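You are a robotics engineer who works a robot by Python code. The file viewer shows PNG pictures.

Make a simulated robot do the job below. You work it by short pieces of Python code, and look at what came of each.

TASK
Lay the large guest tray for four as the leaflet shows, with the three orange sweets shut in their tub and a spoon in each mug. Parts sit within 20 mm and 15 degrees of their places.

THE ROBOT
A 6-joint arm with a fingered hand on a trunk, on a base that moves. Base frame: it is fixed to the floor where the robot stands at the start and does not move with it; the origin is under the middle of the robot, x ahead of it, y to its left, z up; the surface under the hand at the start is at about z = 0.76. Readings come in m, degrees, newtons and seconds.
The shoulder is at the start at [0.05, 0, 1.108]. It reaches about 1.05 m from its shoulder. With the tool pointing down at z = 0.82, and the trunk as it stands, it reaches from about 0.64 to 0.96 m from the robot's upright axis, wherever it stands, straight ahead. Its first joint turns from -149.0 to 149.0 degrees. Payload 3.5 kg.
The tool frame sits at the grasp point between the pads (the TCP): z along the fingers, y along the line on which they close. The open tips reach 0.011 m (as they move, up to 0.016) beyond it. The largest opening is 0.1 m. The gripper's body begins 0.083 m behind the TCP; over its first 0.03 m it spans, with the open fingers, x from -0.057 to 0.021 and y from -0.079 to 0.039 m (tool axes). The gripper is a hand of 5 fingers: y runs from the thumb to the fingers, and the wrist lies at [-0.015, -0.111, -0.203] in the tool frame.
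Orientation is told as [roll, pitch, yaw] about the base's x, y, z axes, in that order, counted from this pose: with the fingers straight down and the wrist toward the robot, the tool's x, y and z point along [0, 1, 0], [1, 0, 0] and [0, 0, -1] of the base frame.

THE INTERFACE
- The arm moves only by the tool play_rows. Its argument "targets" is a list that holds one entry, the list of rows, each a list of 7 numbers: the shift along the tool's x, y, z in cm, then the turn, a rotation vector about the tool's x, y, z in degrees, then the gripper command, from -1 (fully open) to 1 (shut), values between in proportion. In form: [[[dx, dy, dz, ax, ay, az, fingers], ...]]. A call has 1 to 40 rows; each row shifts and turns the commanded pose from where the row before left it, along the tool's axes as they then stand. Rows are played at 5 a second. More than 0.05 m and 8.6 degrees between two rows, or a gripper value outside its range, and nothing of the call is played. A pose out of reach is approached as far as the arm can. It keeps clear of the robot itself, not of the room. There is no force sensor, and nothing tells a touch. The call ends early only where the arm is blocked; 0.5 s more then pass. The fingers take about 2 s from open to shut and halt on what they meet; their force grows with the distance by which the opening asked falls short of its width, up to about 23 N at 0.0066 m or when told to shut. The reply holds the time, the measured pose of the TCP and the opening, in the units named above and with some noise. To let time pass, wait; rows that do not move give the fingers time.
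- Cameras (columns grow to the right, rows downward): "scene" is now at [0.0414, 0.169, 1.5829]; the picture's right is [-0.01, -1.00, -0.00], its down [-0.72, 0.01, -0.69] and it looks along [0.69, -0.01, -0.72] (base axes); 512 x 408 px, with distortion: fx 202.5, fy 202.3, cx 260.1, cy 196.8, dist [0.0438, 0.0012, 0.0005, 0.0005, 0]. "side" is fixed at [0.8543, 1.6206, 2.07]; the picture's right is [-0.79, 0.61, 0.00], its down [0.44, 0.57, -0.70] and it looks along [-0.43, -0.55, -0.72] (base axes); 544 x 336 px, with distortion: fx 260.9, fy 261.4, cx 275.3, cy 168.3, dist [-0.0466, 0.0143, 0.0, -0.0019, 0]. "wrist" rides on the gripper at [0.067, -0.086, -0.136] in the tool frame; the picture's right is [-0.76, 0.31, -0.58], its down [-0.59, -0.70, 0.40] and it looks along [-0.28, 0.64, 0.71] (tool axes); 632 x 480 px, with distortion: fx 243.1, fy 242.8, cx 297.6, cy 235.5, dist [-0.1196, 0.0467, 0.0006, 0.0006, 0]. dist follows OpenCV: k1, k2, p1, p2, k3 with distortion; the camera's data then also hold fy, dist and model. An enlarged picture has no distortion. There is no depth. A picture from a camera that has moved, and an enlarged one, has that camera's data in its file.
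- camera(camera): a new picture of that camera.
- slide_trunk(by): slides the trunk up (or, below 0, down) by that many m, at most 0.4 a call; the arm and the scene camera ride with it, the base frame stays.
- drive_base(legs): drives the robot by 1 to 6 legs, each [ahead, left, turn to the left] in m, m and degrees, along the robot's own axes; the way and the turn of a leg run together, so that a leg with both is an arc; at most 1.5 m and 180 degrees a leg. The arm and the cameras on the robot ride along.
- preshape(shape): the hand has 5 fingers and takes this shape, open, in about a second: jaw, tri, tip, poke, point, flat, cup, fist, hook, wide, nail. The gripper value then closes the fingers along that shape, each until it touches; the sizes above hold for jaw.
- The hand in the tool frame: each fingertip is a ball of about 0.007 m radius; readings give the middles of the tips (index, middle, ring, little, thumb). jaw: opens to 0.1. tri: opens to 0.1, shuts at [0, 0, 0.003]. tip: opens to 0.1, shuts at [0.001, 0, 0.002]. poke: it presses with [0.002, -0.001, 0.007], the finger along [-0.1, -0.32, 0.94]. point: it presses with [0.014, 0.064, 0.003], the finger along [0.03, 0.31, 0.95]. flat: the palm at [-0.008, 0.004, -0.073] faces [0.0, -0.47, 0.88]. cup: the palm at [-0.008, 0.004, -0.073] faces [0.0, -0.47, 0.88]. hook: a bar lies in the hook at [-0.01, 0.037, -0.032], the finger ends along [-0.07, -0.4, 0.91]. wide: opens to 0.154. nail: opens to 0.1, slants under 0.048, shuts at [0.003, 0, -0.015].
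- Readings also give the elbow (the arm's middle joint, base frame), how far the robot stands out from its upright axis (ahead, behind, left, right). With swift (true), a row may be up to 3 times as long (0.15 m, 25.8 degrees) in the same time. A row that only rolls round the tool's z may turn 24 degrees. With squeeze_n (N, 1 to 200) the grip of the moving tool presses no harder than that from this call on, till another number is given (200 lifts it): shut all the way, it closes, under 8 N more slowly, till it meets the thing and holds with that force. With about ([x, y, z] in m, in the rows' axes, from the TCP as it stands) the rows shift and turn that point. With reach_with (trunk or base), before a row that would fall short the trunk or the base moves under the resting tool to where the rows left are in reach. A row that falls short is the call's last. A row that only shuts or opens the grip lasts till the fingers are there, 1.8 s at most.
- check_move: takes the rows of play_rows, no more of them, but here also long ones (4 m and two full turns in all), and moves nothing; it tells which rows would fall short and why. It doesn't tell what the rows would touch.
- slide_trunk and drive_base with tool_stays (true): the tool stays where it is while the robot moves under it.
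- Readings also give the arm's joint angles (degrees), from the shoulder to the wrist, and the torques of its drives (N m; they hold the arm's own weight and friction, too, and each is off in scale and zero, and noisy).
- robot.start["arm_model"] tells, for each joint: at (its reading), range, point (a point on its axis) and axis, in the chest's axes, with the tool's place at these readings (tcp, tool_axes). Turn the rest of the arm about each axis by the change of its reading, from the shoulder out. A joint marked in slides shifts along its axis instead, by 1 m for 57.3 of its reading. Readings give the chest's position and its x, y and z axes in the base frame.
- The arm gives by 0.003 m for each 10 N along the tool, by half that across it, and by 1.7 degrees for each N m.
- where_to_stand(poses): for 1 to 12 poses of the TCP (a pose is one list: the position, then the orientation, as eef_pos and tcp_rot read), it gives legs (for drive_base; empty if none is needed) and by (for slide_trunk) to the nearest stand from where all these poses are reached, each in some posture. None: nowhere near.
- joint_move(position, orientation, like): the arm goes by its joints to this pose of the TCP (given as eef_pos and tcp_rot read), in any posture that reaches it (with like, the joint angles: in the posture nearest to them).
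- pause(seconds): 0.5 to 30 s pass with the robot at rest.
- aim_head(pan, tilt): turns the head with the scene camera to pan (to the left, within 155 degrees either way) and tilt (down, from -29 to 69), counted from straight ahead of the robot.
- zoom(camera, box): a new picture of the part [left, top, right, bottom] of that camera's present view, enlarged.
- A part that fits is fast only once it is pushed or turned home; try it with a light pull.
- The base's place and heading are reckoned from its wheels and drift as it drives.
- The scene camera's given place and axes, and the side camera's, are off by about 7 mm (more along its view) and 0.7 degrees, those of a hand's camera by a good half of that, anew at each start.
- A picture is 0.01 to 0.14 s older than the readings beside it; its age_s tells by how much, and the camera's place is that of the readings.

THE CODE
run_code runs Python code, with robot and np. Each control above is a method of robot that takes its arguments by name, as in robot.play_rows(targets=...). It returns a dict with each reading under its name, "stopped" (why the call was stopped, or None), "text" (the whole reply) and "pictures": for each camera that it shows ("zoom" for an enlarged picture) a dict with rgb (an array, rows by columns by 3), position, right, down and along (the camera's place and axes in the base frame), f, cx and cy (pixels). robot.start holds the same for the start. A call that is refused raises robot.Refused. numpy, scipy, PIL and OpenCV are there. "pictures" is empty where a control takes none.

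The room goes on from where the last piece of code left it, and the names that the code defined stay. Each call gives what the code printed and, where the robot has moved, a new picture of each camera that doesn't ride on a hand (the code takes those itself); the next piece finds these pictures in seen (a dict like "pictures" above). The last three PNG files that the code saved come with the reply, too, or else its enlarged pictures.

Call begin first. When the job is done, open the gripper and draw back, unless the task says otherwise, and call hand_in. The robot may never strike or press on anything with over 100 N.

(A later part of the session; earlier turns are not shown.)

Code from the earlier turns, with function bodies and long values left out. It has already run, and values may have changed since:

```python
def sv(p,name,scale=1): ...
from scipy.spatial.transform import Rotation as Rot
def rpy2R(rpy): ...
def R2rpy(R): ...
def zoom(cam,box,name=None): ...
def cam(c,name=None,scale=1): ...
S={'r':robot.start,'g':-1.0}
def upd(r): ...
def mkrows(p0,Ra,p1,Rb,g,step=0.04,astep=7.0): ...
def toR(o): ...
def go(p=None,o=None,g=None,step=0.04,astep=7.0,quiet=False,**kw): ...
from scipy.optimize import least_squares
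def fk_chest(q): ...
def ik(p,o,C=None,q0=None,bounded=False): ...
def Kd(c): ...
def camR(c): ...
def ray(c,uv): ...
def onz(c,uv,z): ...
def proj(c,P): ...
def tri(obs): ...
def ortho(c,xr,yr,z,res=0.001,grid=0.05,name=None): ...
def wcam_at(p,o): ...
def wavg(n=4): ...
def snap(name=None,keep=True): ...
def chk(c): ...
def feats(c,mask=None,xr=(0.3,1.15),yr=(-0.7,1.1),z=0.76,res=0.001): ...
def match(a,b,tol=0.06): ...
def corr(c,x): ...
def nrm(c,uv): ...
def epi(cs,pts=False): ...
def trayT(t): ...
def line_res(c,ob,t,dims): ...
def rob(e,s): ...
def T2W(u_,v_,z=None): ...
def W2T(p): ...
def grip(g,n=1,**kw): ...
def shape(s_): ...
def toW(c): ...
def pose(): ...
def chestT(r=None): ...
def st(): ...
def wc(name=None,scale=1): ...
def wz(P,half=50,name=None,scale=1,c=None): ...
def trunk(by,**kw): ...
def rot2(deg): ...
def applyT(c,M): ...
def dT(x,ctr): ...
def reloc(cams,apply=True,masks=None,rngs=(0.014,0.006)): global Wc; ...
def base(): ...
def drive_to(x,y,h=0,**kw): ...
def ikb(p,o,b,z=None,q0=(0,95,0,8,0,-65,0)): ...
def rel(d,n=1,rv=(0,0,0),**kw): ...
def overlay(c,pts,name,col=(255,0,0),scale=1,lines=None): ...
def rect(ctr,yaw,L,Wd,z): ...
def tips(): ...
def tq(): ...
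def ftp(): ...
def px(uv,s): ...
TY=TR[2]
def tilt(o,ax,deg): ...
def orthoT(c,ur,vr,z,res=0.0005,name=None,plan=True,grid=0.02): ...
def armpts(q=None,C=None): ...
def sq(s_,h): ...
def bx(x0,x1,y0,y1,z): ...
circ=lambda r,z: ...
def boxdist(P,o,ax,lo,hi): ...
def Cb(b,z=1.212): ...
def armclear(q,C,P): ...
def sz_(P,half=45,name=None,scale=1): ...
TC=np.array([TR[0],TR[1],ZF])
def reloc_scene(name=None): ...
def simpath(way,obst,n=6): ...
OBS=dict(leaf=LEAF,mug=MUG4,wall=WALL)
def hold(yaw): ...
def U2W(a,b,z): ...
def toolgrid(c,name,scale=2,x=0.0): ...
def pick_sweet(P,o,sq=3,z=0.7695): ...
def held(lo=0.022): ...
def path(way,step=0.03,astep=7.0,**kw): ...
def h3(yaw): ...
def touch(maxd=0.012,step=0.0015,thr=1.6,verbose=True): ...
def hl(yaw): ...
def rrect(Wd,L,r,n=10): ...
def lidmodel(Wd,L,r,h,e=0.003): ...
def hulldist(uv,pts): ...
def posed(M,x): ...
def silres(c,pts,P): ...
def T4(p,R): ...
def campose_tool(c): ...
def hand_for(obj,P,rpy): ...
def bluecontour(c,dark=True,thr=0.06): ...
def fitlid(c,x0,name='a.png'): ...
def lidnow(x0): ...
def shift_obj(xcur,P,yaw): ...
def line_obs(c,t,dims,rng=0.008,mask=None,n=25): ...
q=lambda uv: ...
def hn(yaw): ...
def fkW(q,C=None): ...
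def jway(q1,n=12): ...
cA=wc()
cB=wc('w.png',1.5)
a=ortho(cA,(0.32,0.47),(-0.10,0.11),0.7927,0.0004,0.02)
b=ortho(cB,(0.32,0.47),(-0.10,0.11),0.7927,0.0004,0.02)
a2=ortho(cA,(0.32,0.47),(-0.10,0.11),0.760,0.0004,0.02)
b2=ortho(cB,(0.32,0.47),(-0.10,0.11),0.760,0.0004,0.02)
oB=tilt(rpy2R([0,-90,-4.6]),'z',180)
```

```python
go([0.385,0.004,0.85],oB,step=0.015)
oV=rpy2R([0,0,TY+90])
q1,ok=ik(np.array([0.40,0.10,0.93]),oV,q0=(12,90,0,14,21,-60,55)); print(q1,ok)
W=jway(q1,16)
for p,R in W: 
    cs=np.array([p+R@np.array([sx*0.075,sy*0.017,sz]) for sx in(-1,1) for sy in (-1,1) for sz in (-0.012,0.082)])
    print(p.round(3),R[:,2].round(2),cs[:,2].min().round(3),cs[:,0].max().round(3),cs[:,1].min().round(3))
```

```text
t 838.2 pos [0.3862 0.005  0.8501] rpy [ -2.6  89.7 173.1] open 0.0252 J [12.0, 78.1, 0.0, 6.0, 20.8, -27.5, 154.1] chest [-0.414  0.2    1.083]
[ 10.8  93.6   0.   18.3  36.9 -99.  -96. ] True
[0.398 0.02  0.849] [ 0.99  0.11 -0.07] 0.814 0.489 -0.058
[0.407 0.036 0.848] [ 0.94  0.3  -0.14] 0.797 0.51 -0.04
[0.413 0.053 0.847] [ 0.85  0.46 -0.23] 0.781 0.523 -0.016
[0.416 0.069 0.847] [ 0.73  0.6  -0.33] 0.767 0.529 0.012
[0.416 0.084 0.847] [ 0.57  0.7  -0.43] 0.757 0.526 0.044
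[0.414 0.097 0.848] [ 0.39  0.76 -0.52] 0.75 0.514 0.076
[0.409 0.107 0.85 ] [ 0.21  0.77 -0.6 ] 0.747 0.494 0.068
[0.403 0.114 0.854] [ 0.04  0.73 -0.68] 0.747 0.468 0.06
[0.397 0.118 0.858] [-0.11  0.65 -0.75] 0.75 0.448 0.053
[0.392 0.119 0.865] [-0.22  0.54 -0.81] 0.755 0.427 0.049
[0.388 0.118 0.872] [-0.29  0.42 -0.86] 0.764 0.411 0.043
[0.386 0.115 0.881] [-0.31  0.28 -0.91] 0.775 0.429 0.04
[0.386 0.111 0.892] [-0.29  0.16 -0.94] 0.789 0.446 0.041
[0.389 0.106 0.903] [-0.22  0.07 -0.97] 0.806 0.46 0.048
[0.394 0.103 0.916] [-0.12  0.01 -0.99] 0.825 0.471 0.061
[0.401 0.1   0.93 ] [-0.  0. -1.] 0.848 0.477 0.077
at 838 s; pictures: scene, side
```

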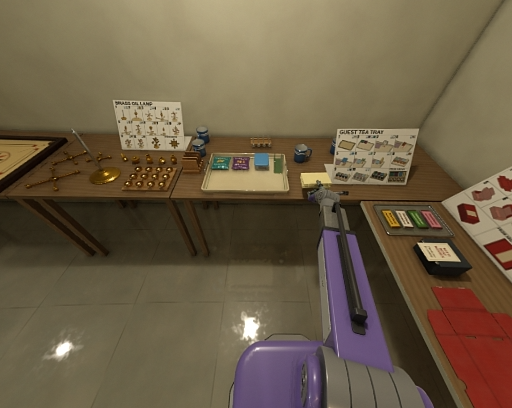

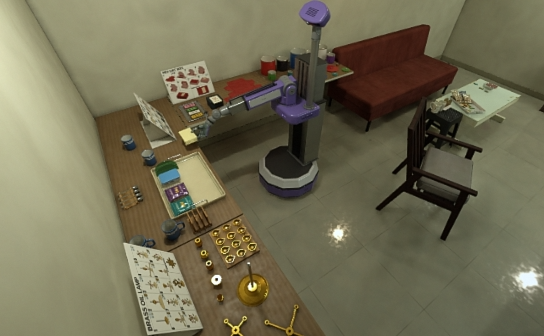

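```python
trunk(0.08)
oV=rpy2R([0,0,TY-90])
q1,ok=ik(np.array([0.39,0.06,0.95]),oV,q0=(12,90,0,14,0,-80,85)); print(q1,ok)
W=jway(q1,16)
for p,R in W: 
    cs=np.array([p+R@np.array([sx*0.075,sy*0.017,sz]) for sx in(-1,1) for sy in (-1,1) for sz in (-0.012,0.082)])
    print(p.round(3),R[:,2].round(2),cs[:,2].min().round(3),cs[:,0].max().round(3),cs[:,1].min().round(3))
```

```text
t 841.8 pos [0.3868 0.0052 0.9287] rpy [ -0.6  89.9 174.9] open 0.0252 J [12.0, 78.1, 0.0, 6.0, 20.9, -27.4, 154.0] chest [-0.415  0.199  1.161]
[ -2.6  89.4   0.   15.5 -36.9 -91.4  93. ] True
[0.392 0.017 0.923] [ 1.    0.01 -0.07] 0.893 0.477 -0.06
[0.399 0.028 0.916] [ 0.98  0.09 -0.15] 0.874 0.491 -0.049
[0.403 0.039 0.91 ] [ 0.96  0.16 -0.23] 0.856 0.502 -0.039
[0.407 0.047 0.904] [ 0.92  0.22 -0.31] 0.84 0.51 -0.029
[0.409 0.054 0.899] [ 0.88  0.27 -0.4 ] 0.825 0.516 -0.02
[0.41  0.06  0.896] [ 0.82  0.3  -0.49] 0.813 0.52 -0.011
[0.411 0.063 0.893] [ 0.76  0.32 -0.57] 0.803 0.522 -0.003
[0.41  0.066 0.892] [ 0.68  0.32 -0.66] 0.796 0.522 0.004
[0.409 0.067 0.892] [ 0.61  0.31 -0.73] 0.793 0.519 0.011
[0.407 0.067 0.895] [ 0.52  0.29 -0.8 ] 0.793 0.516 0.016
[0.405 0.066 0.899] [ 0.44  0.26 -0.86] 0.797 0.51 0.021
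[0.403 0.065 0.905] [ 0.35  0.22 -0.91] 0.804 0.503 0.025
[0.4   0.064 0.913] [ 0.26  0.17 -0.95] 0.815 0.496 0.029
[0.397 0.062 0.924] [ 0.17  0.12 -0.98] 0.83 0.487 0.032
[0.394 0.061 0.936] [ 0.09  0.06 -0.99] 0.848 0.477 0.034
[0.39  0.06  0.951] [ 0.  0. -1.] 0.868 0.467 0.037
at 842 s; pictures: scene, side
```

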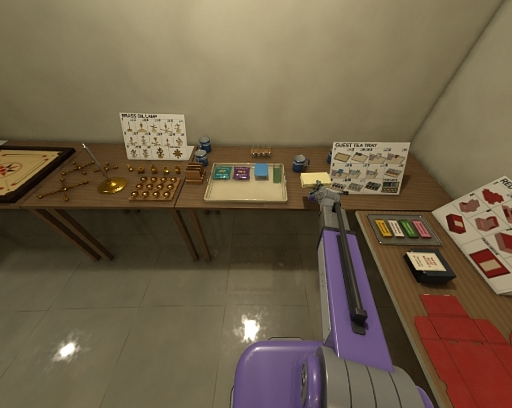

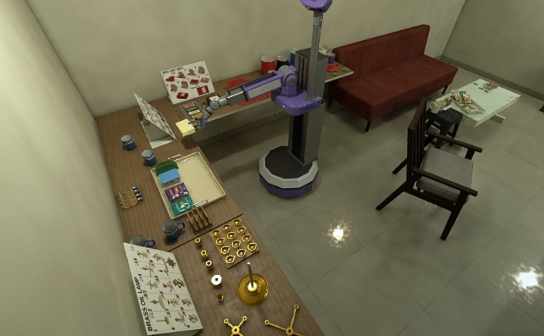

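```python
W2=[(np.array([p[0],p[1],max(p[2],0.935)]),R) for p,R in W]
if simpath(W2,OBS,n=1):
    path(W2,step=0.02,astep=4)
c=wc('w.png',1.5)
print(S['r']['opening'],S['r']['fingertips'])
```

```text
path ok True end q [ -2.6  89.4   0.   15.5 -36.9 -91.4  93. ] {'leaf': 0.175, 'mug': 0.425, 'wall': 0.539}
t 852.5 pos [0.3888 0.0601 0.9527] rpy [  0.    0.  -94.5] open 0.0252 J [-2.5, 89.4, 0.0, 15.3, -37.0, -91.1, 92.6] chest [-0.414  0.199  1.161]
0.0252 [[0.0089, 0.0169, 0.0047], [-0.0092, 0.0181, 0.0038], [-0.023, -0.0185, -0.0553], [-0.0313, -0.017, -0.0626], [-0.0005, -0.0255, 0.0026]]
at 853 s; pictures: scene, side, w.png
```

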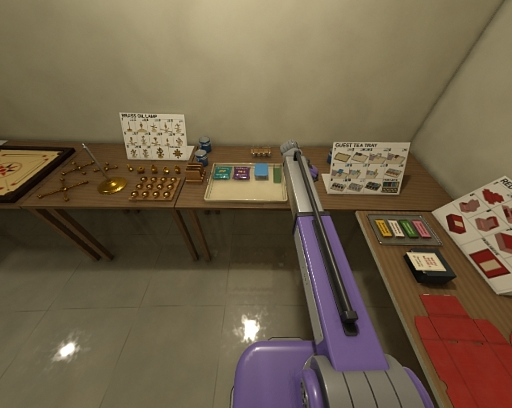

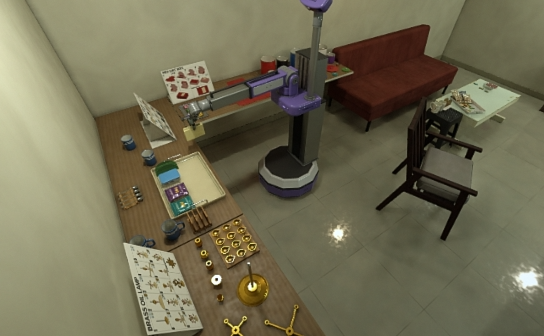

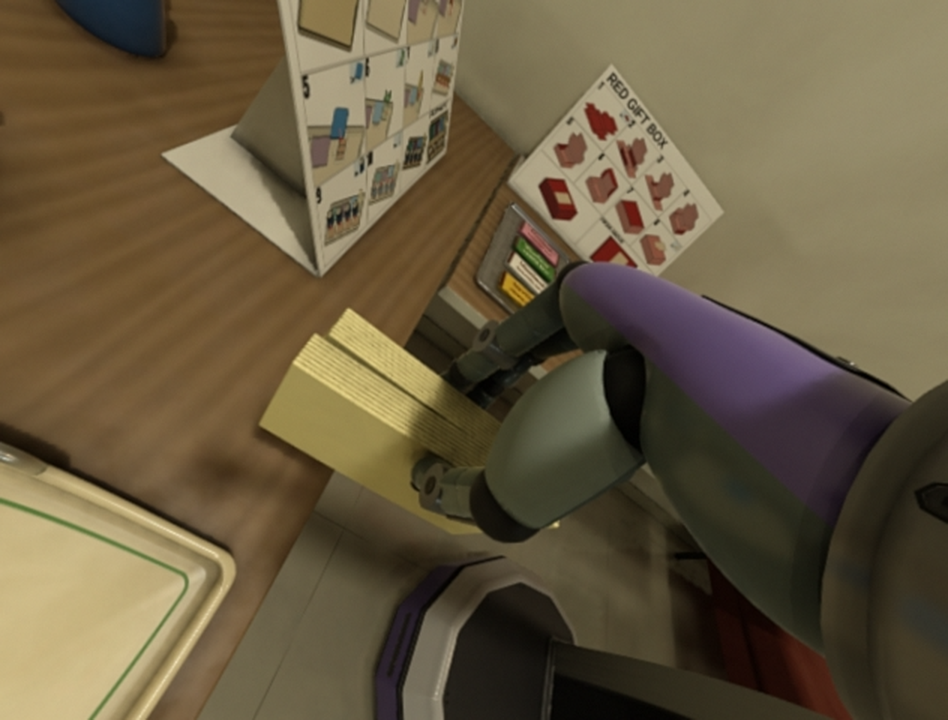

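```python
go([0.31,0.08,0.955],oV,step=0.02)
path([([0.30,0.10,0.955],[0,0,-50]),([0.30,0.12,0.955],[0,0,0]),([0.30,0.14,0.955],[0,0,45]),([0.30,0.16,0.955],[0,0,TY+90])],astep=7)
drive_to(-0.12,0.16,-5); st()
reloc_scene('z.png')
c=wc('w.png',1.5)
print(S['r']['opening'])
```

```text
t 856.2 pos [0.3104 0.0802 0.9541] rpy [  0.2  -0.1 -94.9] open 0.0252 J [-4.0, 89.6, 0.0, 10.8, -37.0, -92.4, 94.1] chest [-0.415  0.199  1.161]
t 862.4 pos [0.2995 0.1583 0.9541] rpy [ 0.4  0.4 85. ] open 0.0252 J [8.1, 89.7, 0.0, 11.9, 36.5, -94.5, -95.9] chest [-0.415  0.199  1.161]
base [-0.119  0.158] [-0.1166, 0.1626, -4.9]
t 864.7 pos [0.5941 0.1198 0.9542] rpy [ 0.5  0.3 85. ] open 0.0255 J [8.1, 89.7, 0.0, 11.8, 36.5, -94.5, -95.8] chest [-0.118  0.157  1.163]
reloc [2.85 5.72 0.22] inliers R,L,back,front [19, 19, 5, 0] of 43 med 0.08
NOT APPLIED
0.0255
at 866 s; pictures: scene, side, z.png, w.png
```

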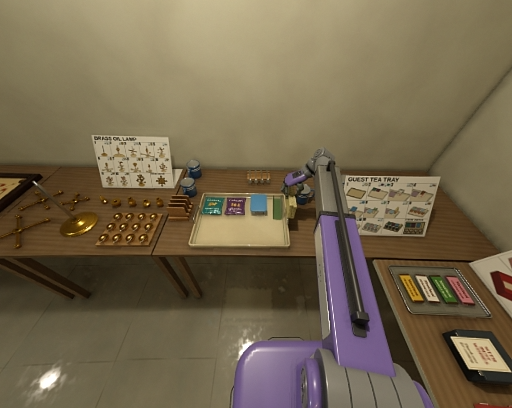

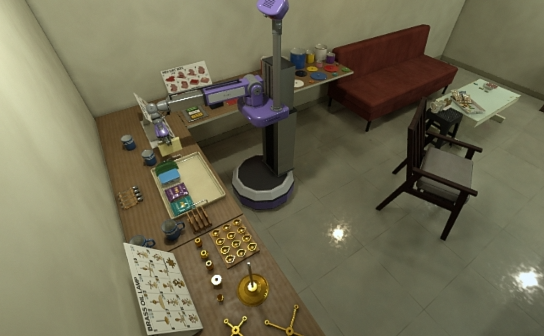

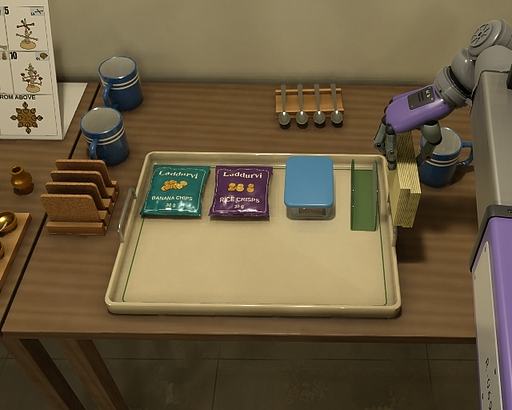

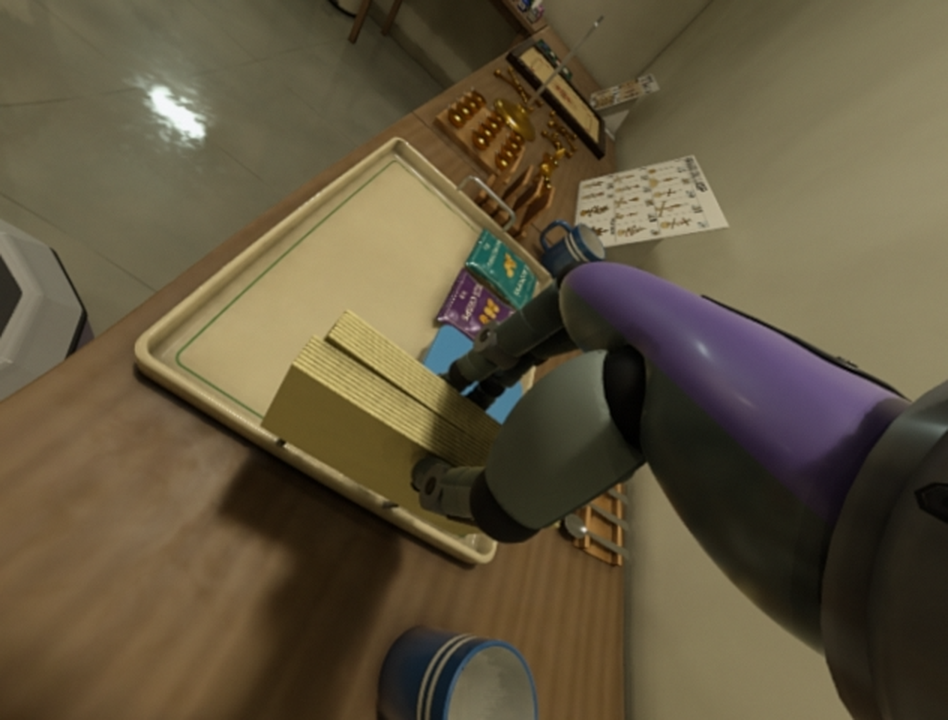

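```python
cs=sz_(TC+np.array([0.05,0,0]),70); cw=wc()
reloc([cs,cw])
p,R=pose(); st()
cw=wc()
zw=wz(p+R@np.array([0.03,-0.01,0.02]),85,'zw.png',1.6)
zs=sz_(p+np.array([0.02,0.01,-0.06]),25,'zs.png',2)
```

```text
reloc [3.18 5.56 0.17] inliers R,L,back,front [29, 19, 4, 40] of 92 med 0.07
t 864.7 pos [0.598  0.1252 0.9542] rpy [ 0.5  0.3 85.1] open 0.0255 J [8.1, 89.7, 0.0, 11.8, 36.5, -94.5, -95.8] chest [-0.114  0.161  1.163]
at 870 s; pictures: zw.png, zs.png
```

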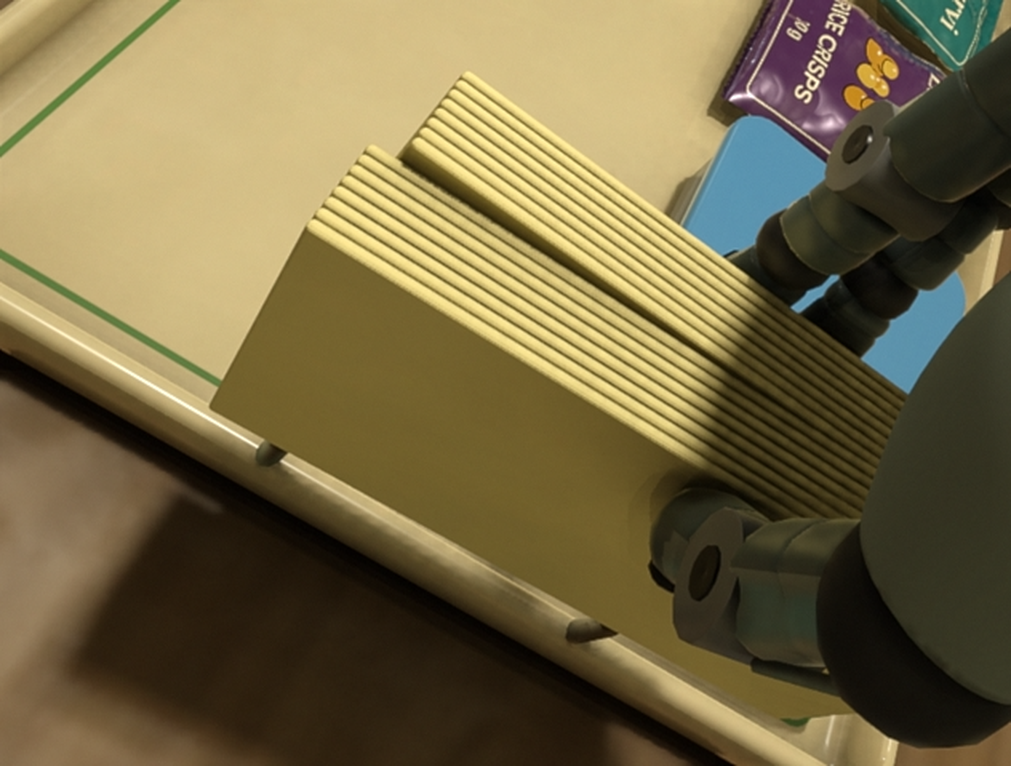

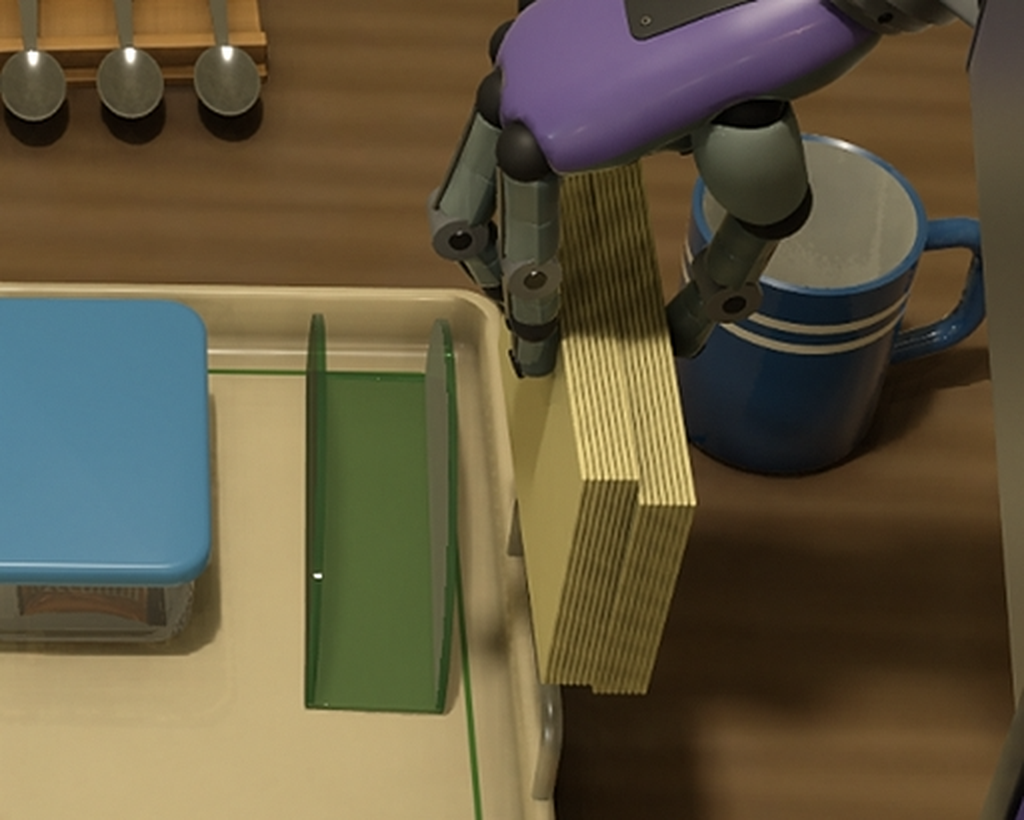

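```python
p,R=pose(); H=T4(p,R)
Lx,Wd,Th=0.1395,0.089,0.0163
# stack frame = tool-like axes: x long (+x toward robot), y thickness (thumb -y), z down
def corn(x,s): 
    return np.array(x[:3])+Rot.from_rotvec(x[3:6]).apply(np.array(s)*np.array([Lx,Th,Wd])/2)
obs1=[(zw,px((306,229),1.6),(1,-1,-1)),(zw,px((209,407),1.6),(1,-1,1)),(zw,px((370,145),1.6),(1,1,-1)),
      (zs,px((696,504),2),(1,-1,-1)),(zs,px((647,693),2),(1,-1,1)),(zs,px((639,504),2),(1,1,-1)),(zs,px((594,693),2),(1,1,1)),(zs,px((639,163),2),(-1,-1,-1))]
obs2=[(zw,px((410,138),1.6),(1,-1,-1)),(zw,px((469,71),1.6),(1,1,-1)),(zs,px((582,480),2),(1,1,-1)),(zs,px((638,480),2),(1,-1,-1)),(zs,px((546,683),2),(1,1,1))]
def res(x):
    r=[]
    x2=x[:6].copy(); R1=Rot.from_rotvec(x[3:6]); x2[:3]=x[:3]+R1.apply([x[6],Th,x[7]]); x2[3:]=(R1*Rot.from_rotvec([0,x[8],0])).as_rotvec()
    for xx,ob in((x,obs1),(x2,obs2)):
        for c,uv,s in ob:
            P=p+R@corn(xx,s)
            if c is zs: P=P+np.array([x[9],x[10],0])
            r+=list((proj(c,P)-np.array(uv))*np.linalg.norm(P-c['position'])/c['f']*1000)
    r+=[x[9]*300,x[10]*300]
    return np.array(r)
s=least_squares(res,np.array([0,-0.012,0.035,0,0,0,0,0,0,0,0.]),x_scale=0.01); x=s.x
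print('centre1 mm',(x[:3]*1000).round(1),'rot deg',np.degrees(x[3:6]).round(2),'2nd off',(x[6:8]*1000).round(1),np.degrees(x[8]).round(1),'head off',(x[9:]*1000).round(1)); print(s.fun.round(1))
R1=Rot.from_rotvec(x[3:6]); NAP=T4(x[:3]+R1.apply([x[6]/2,Th/2,x[7]/2]),(R1*Rot.from_rotvec([0,x[8]/2,0])).as_matrix()); print(NAP.round(4))
for uv in [(305,708),(445,713),(324,372),(422,373)]:
    print(np.round(W2T(onz(zs,px(uv,2),0.769)),4))
```

```text
centre1 mm [-1.7 -9.1 46. ] rot deg [-1.02 -1.95 -0.51] 2nd off [-1.4 -4. ] 2.5 head off [ 1.8 -6.3]
[ 0.6  0.6 -0.9 -0.7  0.7  0.7  0.   0.6  0.7  1.4 -0.5  0.3  0.1  1.2  0.1 -3.2 -0.   0.6 -0.5 -0.5 -0.4 -0.4  0.5 -0.2 -1.   0.1  0.5 -1.9]
[[ 0.9999  0.0092 -0.0117 -0.0023]
 [-0.009   0.9998  0.0177 -0.001 ]
 [ 0.0119 -0.0176  0.9998  0.0438]
 [ 0.      0.      0.      1.    ]]
[ 0.1655 -0.0004  0.0022]
[ 0.2117 -0.0017  0.0022]
[0.1777 0.1525 0.0022]
[0.2133 0.1526 0.0022]
at 870 s; pictures: none, as the robot has not moved
```

```python
def res(x,w=1000):
    global Lx,Wd,Th
    Lx,Wd,Th=x[11:14]
    r=[]
    x2=x[:6].copy(); R1=Rot.from_rotvec(x[3:6]); x2[:3]=x[:3]+R1.apply([x[6],Th,x[7]]); x2[3:]=(R1*Rot.from_rotvec([0,x[8],0])).as_rotvec()
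    for xx,ob in((x,obs1[:-1]),(x2,obs2)):
        for c,uv,s in ob:
            P=p+R@corn(xx,s)
            if c is zs: P=P+np.array([x[9],x[10],0])
            r+=list((proj(c,P)-np.array(uv))*np.linalg.norm(P-c['position'])/c['f']*1000)
    r+=[x[9]*w,x[10]*w,(Lx-0.1395)*1000]
    # edge directions in the wrist zoom: points on the thumb-side top edge and bottom edge
    for uv,s in [((690,462),(-1,-1)),((780,719),(-1,1))]:
        a=proj(zw,p+R@corn(x,(1,)+s)); b=proj(zw,p+R@corn(x,(-1,)+s)); d=(b-a)/np.linalg.norm(b-a); e=np.array(px(uv,1.6))-a
        r.append((d[0]*e[1]-d[1]*e[0])*0.18/zw['f']*1000)
    a=proj(zw,p+R@corn(x2,(1,1,-1))); b=proj(zw,p+R@corn(x2,(-1,1,-1))); d=(b-a)/np.linalg.norm(b-a); e=np.array(px((905,393),1.6))-a
    r.append((d[0]*e[1]-d[1]*e[0])*0.18/zw['f']*1000)
    a=proj(zs,p+R@corn(x,(1,-1,-1))+np.array([x[9],x[10],0])); b=proj(zs,p+R@corn(x,(-1,-1,-1))+np.array([x[9],x[10],0])); d=(b-a)/np.linalg.norm(b-a); e=np.array(px((639,163),2))-a
    r.append((d[0]*e[1]-d[1]*e[0])*0.95/zs['f']*1000)
    return np.array(r)
for w in (3000,1000,100):
    s=least_squares(res,np.array([0,-0.012,0.035,0,0,0,0,0,0,0,0.,0.1395,0.089,0.0163]),x_scale=0.01,args=(w,)); x=s.x
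    print('centre1 mm',(x[:3]*1000).round(1),'rot deg',np.degrees(x[3:6]).round(2),'2nd off',(x[6:8]*1000).round(1),np.degrees(x[8]).round(1),'head off',(x[9:11]*1000).round(1),'dims',(x[11:]*1000).round(1)); print(s.fun.round(1))
# check of the head camera on the fingertips
overlay(zs,list(tips()),'zs.png',scale=2); overlay(zw,list(tips()),'zw.png',scale=1.6)
```

```text
centre1 mm [ -1.3 -12.3  38.5] rot deg [-0.97 -3.08 -0.95] 2nd off [-1.3 -1.5] 3.5 head off [-0.5 -0.5] dims [139.5  89.3  15.4]
[-0.8 -0.2 -1.3  1.  -0.8 -0.  -1.1 -0.6 -0.8 -0.6 -0.8 -0.7 -0.5 -0.7 -0.9  0.7 -1.6 -0.2 -0.2 -1.1 -0.2 -1.  -0.8 -0.2 -1.6 -1.6 -0.  -0.  -0.4 -0.4  0.7]
centre1 mm [ -1.7 -11.7  38.8] rot deg [-1.03 -2.89 -0.85] 2nd off [-1.3 -1.7] 3.5 head off [-1.5 -1.5] dims [139.5  88.5  15.5]
[-0.1 -0.2 -0.6  0.4 -0.  -0.  -0.6  0.  -0.2 -0.2 -0.4 -0.1 -0.  -0.3 -0.2  0.7 -0.9 -0.3  0.1 -0.6  0.2 -0.4 -0.6 -0.  -1.5 -1.5 -0.   0.1 -0.1 -0.1  0.1]
centre1 mm [ -1.8 -11.6  38.5] rot deg [-1.07 -2.79 -0.8 ] 2nd off [-1.3 -1.7] 3.5 head off [-2.3 -1.7] dims [139.5  88.   15.6]
[ 0.2 -0.2 -0.3  0.1  0.3 -0.  -0.3  0.3  0.1 -0.  -0.2  0.2  0.1 -0.2  0.1  0.6 -0.5 -0.4  0.2 -0.3  0.4 -0.1 -0.4  0.1 -0.2 -0.2  0.   0.1  0.   0.  -0.1]
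at 870 s; pictures: zs.png, zw.png
```

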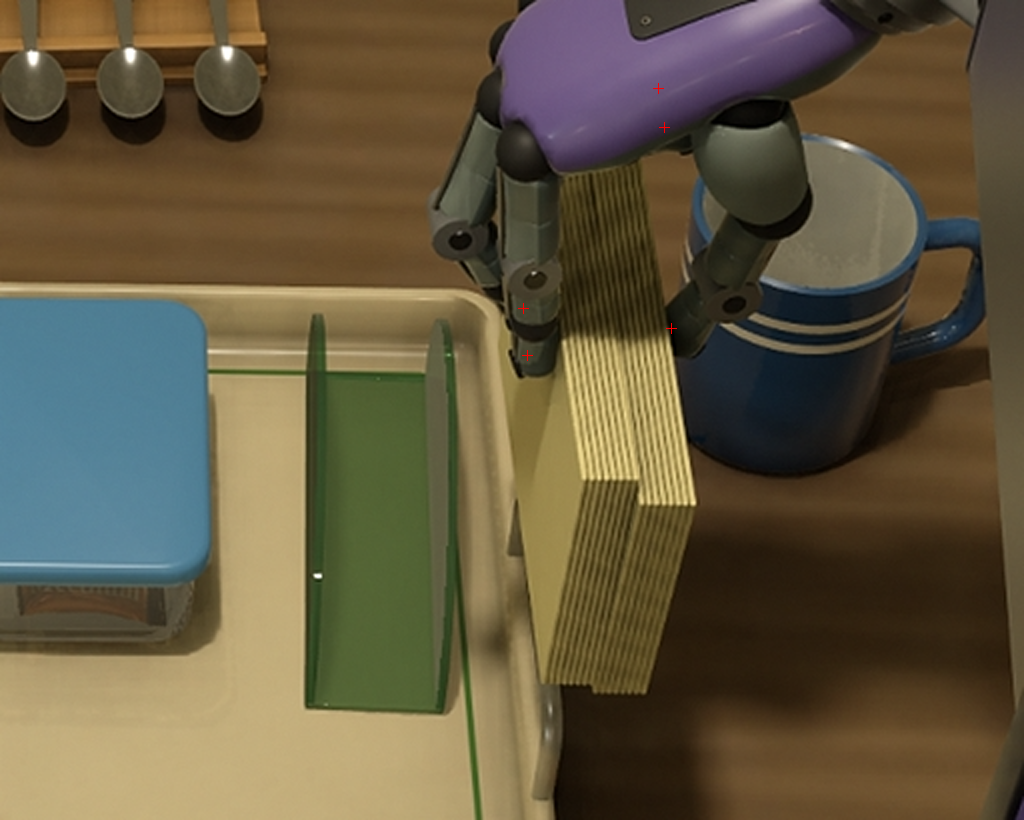

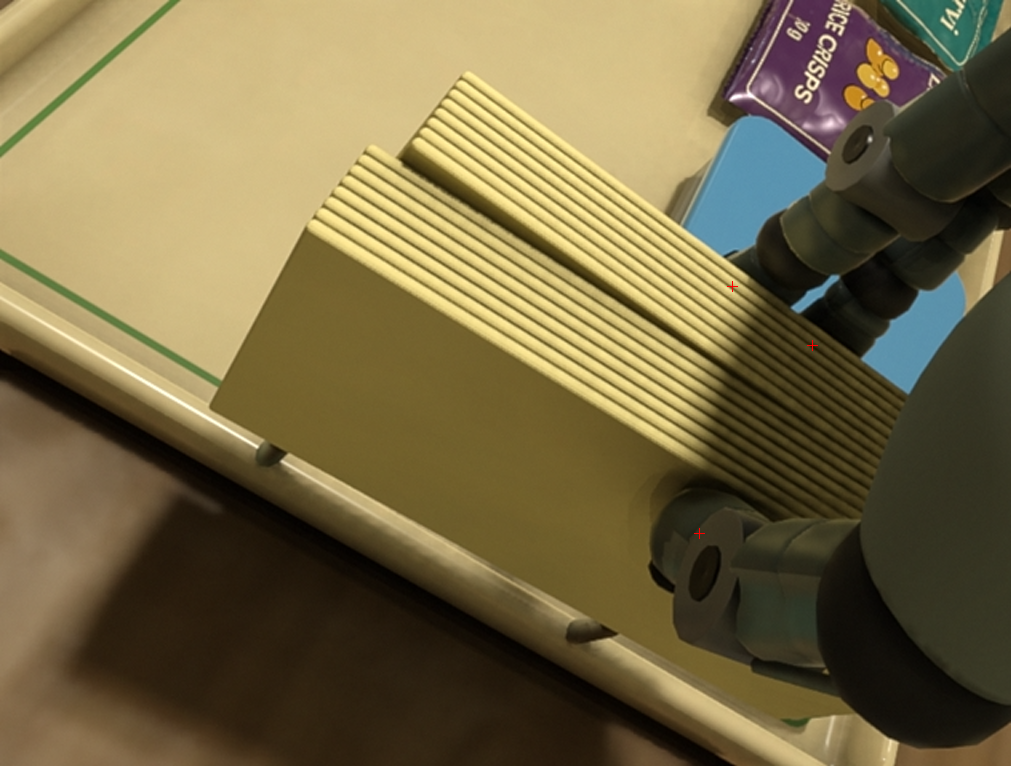

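```python
R1=Rot.from_rotvec(x[3:6]); NAP=T4(x[:3]+R1.apply([x[6]/2,Th/2,x[7]/2]),(R1*Rot.from_rotvec([0,x[8]/2,0])).as_matrix()); print(NAP.round(4))
def naphand(u,v,zb,dy=-0.6):
    M=T4(T2W(u,v,zb+0.044),rpy2R([0,0,TY+90+dy]))@np.linalg.inv(NAP); return M[:3,3],M[:3,:3]
print(T2W(0.1882,0.078,0.85))
p1,R1_=naphand(0.1882,0.078,0.872); p2,_=naphand(0.1882,0.078,0.853)
print(p1,p2,R2rpy(R1_))
if simpath([(p1,R1_),(p2,R1_),(p2-[0,0,0.08],R1_)],OBS):
    path([(p1,R1_),(p2,R1_,0.01)],step=0.02)
p,R=pose()
zs=sz_(p+np.array([0.0,0.0,-0.09]),25,'zs.png',2)
cw=wc('w.png',1.5)
```

```text
[[ 0.9997  0.0145 -0.0185 -0.0023]
 [-0.0141  0.9997  0.0186 -0.0039]
 [ 0.0187 -0.0184  0.9997  0.0374]
 [ 0.      0.      0.      1.    ]]
[0.6815 0.1662 0.85  ]
[0.6804 0.1709 0.9534] [0.6804 0.1709 0.9344] [ 1.0581  1.0678 83.615 ]
path ok True end q [  3.1  82.2   0.   16.3  36.1 -85.  -94.6] {'leaf': 0.142, 'mug': 0.296, 'wall': 0.287}
t 874.4 pos [0.682  0.1718 0.9331] rpy [ 1.1  0.8 83.8] open 0.0253 J [3.2, 88.3, 0.0, 16.1, 36.1, -90.1, -91.2] chest [-0.114  0.161  1.163]
at 875 s; pictures: scene, side, zs.png, w.png
```

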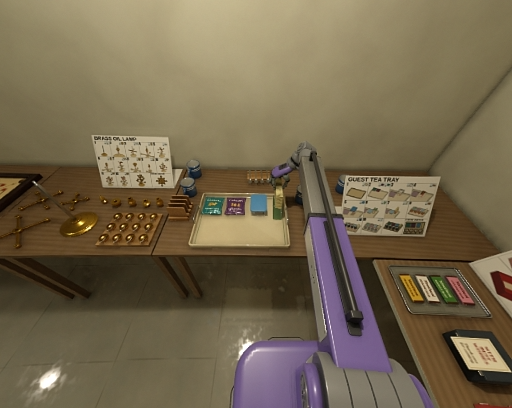

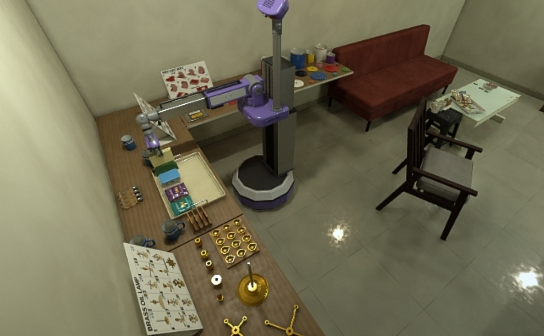

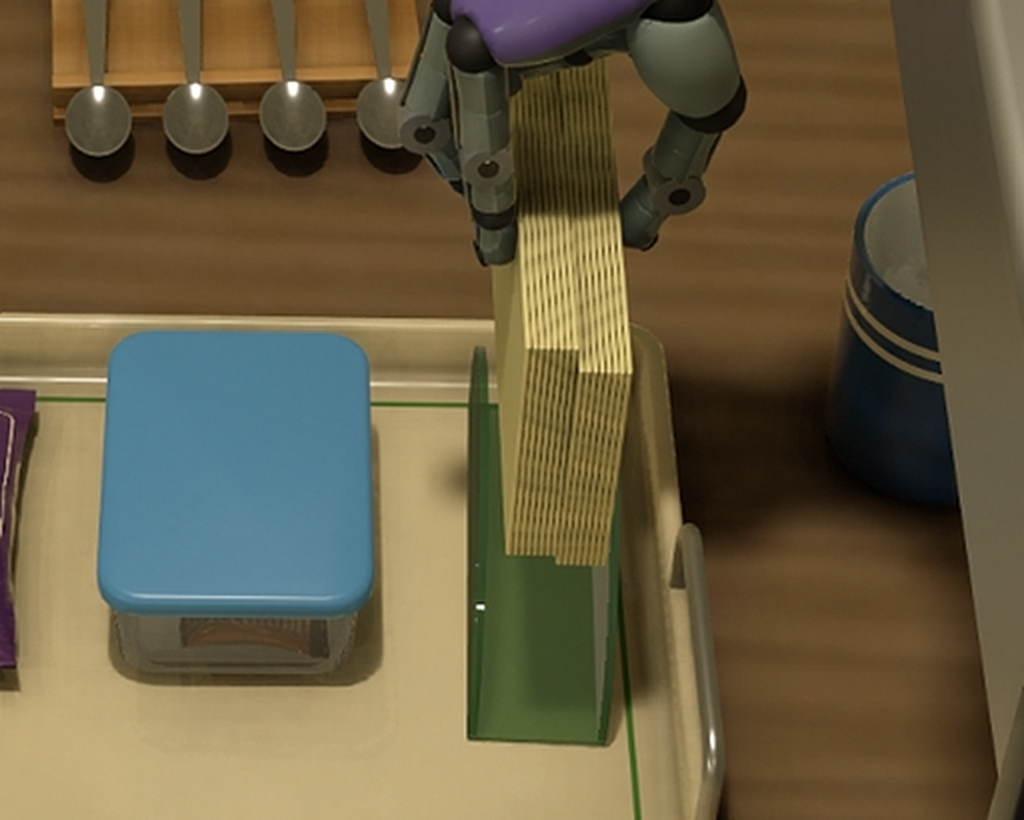

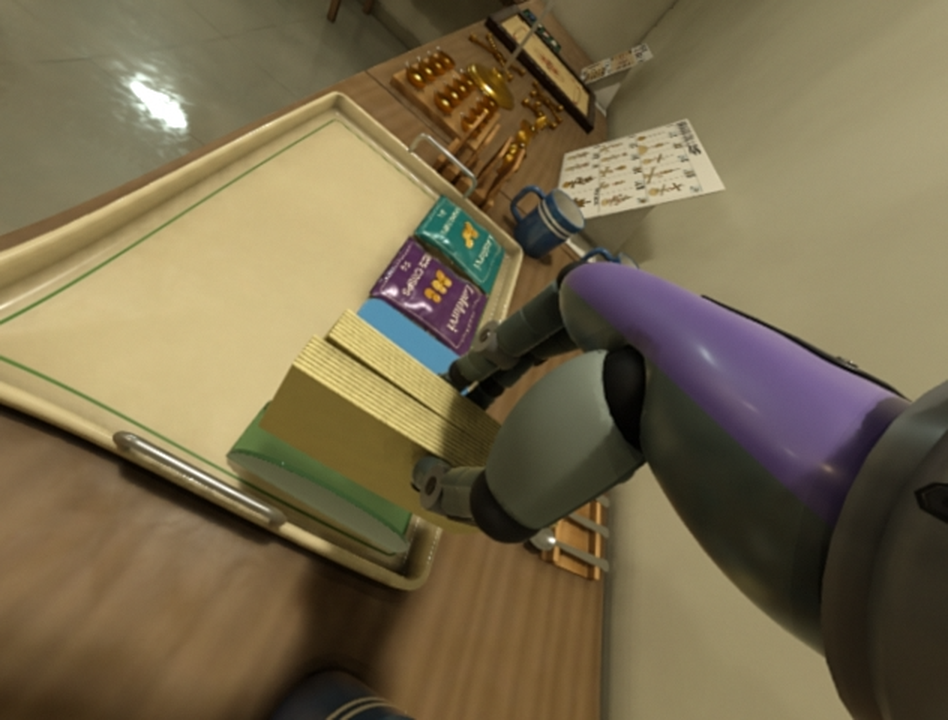

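```python
p,R=pose(); M=T4(p,R)@NAP
print('model centre',np.round(W2T(M[:3,3]),4))
for n_,uv,z in [('nap BL',(506,554),0.854),('nap BR',(608,564),0.850),('nap back left',(493,268),0.854),('hold FL',(467,739),0.767),('hold FR',(607,744),0.767),('left plate top in',(486,500),0.843),('left plate top out',(472,500),0.843)]:
    print(n_,np.round(W2T(onz(zs,px(uv,2),z)),4))
def plate(u,yaw=-0.6):
    return np.array([T2W(u+ (v-0.076)*np.radians(-yaw),v,z) for v,z in [(0.0,0.767),(0.0,0.81),(0.03,0.835),(0.076,0.844),(0.122,0.835),(0.152,0.81),(0.152,0.767)]])
bot=np.array([(M@np.array([sx*0.07,sy*0.0156,0.044,1]))[:3] for sx,sy in((1,1),(1,-1),(-1,-1),(-1,1))])
overlay(zs,[],'zs.png',scale=2,lines=[plate(0.1694),plate(0.2094),bot])
zw=wz(T2W(0.205,0.07,0.83),75); overlay(zw,[],'zw.png',scale=1.6,lines=[plate(0.1694),plate(0.2094),bot]);
```

```text
model centre [0.187  0.0795 0.1289]
nap BL [0.1731 0.0078 0.0872]
nap BR [0.2055 0.0076 0.0832]
nap back left [0.1742 0.1363 0.0872]
hold FL [0.1655 0.0018 0.0002]
hold FR [0.2118 0.0004 0.0002]
left plate top in [0.1688 0.0402 0.0762]
left plate top out [0.1642 0.0401 0.0762]
at 878 s; pictures: zs.png, zw.png
```

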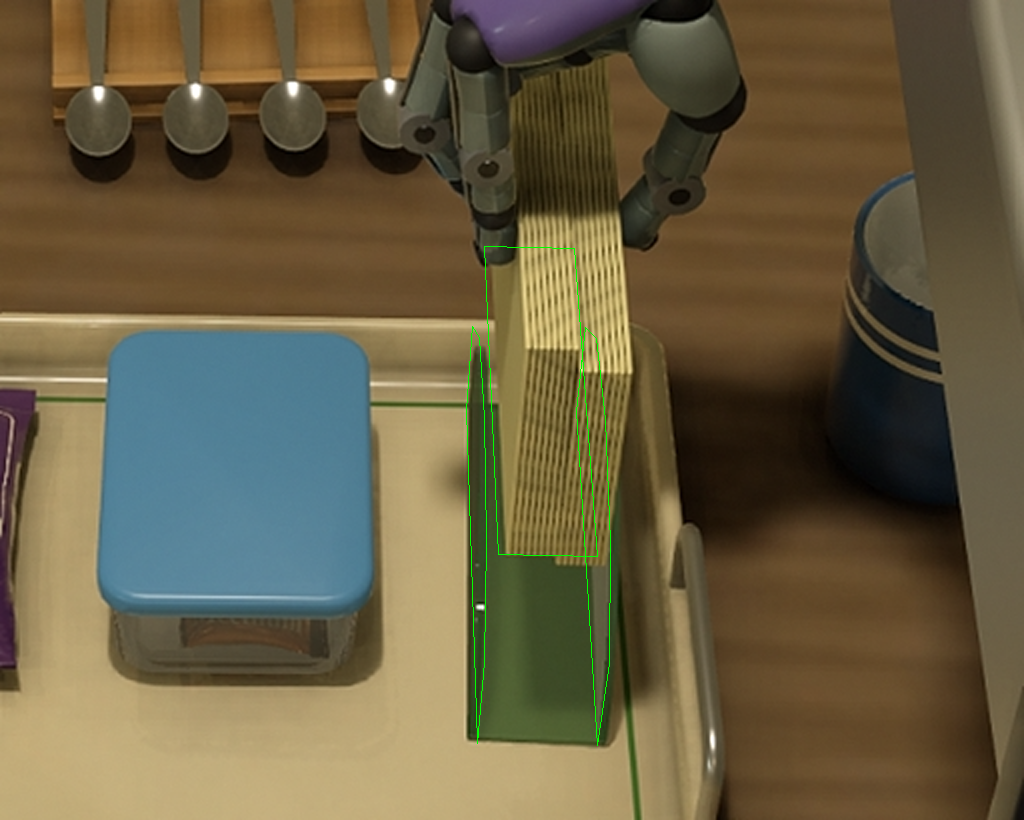

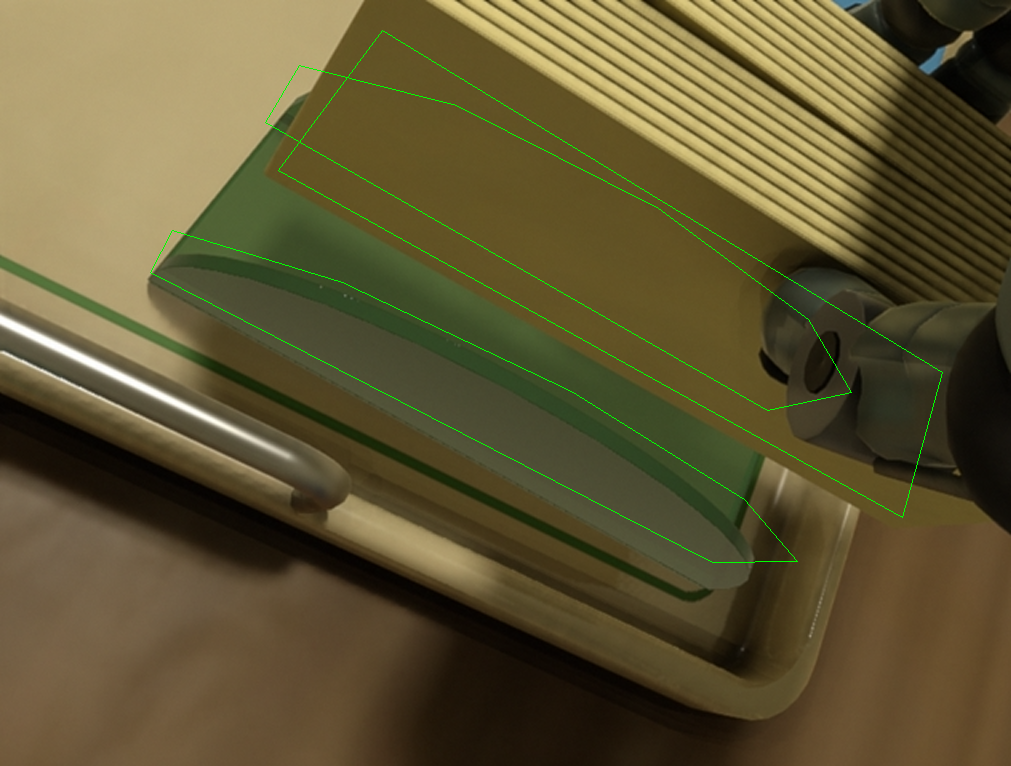

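```python
pt,Rt=naphand(0.1878,0.0775,0.853)
for zb in (0.835,0.81,0.79):
    pt,Rt=naphand(0.1878,0.0775,zb); go(pt,Rt,step=0.005); print(S['r']['joint torques'])
p,R=pose()
zs=sz_(T2W(0.19,0.078,0.83),25,'zs.png',2)
cw=wc('w.png',1.5)
```

```text
t 880.8 pos [0.6798 0.1695 0.9164] rpy [ 1.2  1.3 83.1] open 0.0251 J [3.2, 87.1, 0.0, 15.9, 35.6, -88.8, -91.4] chest [-0.114  0.161  1.163]
[0.11, 15.46, 0.34, -2.67, 0.98, 0.08, -0.09]
t 882.5 pos [0.6799 0.172  0.8929] rpy [ 0.9  1.  83.7] open 0.0251 J [3.1, 85.2, 0.0, 16.0, 36.0, -87.3, -93.2] chest [-0.114  0.161  1.163]
[0.08, 14.87, 0.14, -3.42, 1.05, 0.09, -0.2]
t 883.9 pos [0.6805 0.1702 0.8712] rpy [ 0.9  1.  83.7] open 0.0251 J [3.2, 83.6, 0.0, 16.2, 36.1, -86.0, -94.2] chest [-0.114  0.161  1.163]
[-0.02, 15.58, 0.18, -4.06, 1.0, 0.09, -0.14]
at 885 s; pictures: scene, side, zs.png, w.png
```

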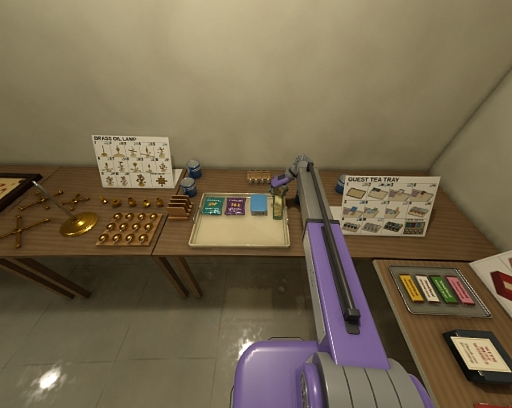

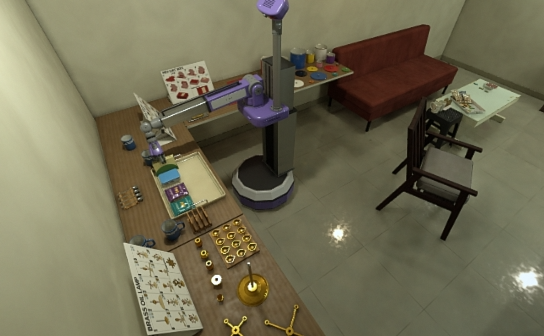

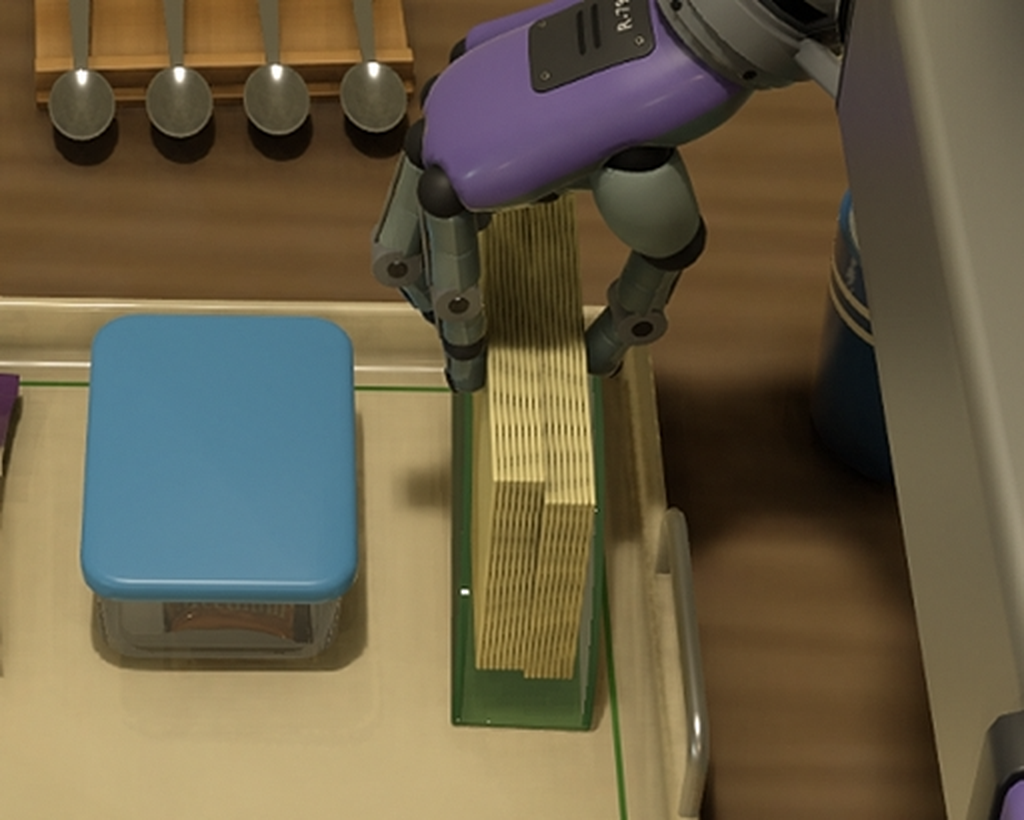

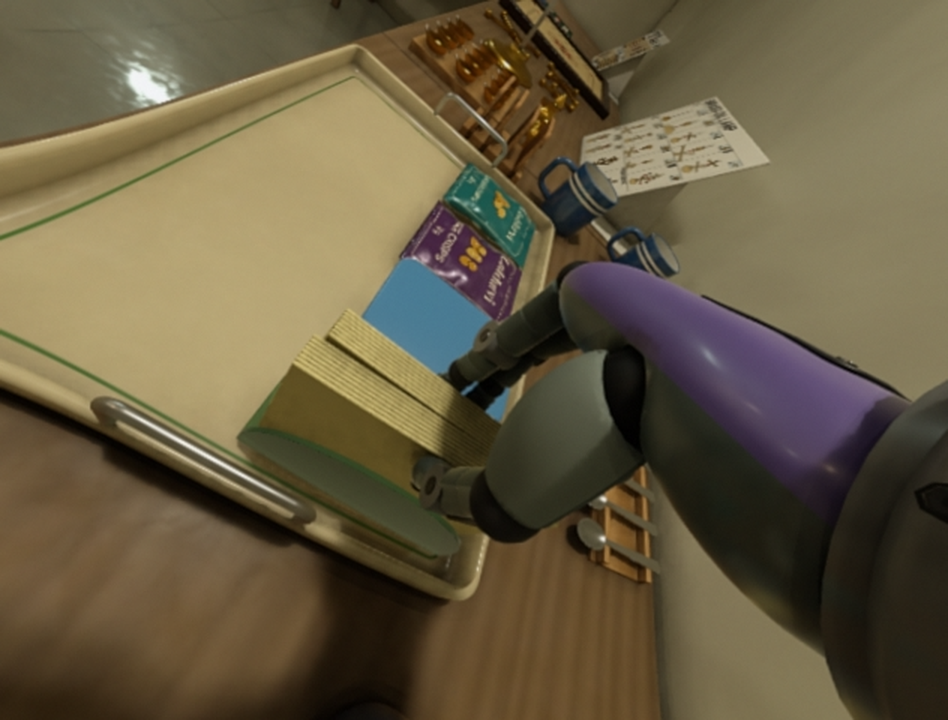

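```python
pt,Rt=naphand(0.1878,0.0775,0.7765); go(pt,Rt,step=0.003); print(S['r']['joint torques'])
grip(-0.1,1); grip(-0.1,2); print(S['r']['opening'])
rel([0,0,0.06],4)
go(T2W(0.17,-0.03,0.96),[0,0,TY+90])
zs=sz_(T2W(0.17,0.078,0.81),25,'zs.png',2)
cw=wc('w.png',1.5)
```

```text
t 888.3 pos [0.6794 0.1706 0.8561] rpy [ 1.3  1.2 83.6] open 0.0251 J [3.1, 82.6, 0.0, 16.3, 36.1, -85.6, -94.4] chest [-0.114  0.161  1.163]
[0.3, 15.35, 0.5, -4.07, 1.05, -0.07, -0.17]
0.0549
t 893.0 pos [0.5737 0.1936 0.9609] rpy [-0.5  0.  84.5] open 0.0549 J [2.7, 90.2, 0.0, 9.6, 37.0, -90.6, -91.3] chest [-0.115  0.161  1.163]
at 893 s; pictures: scene, side, zs.png, w.png
```

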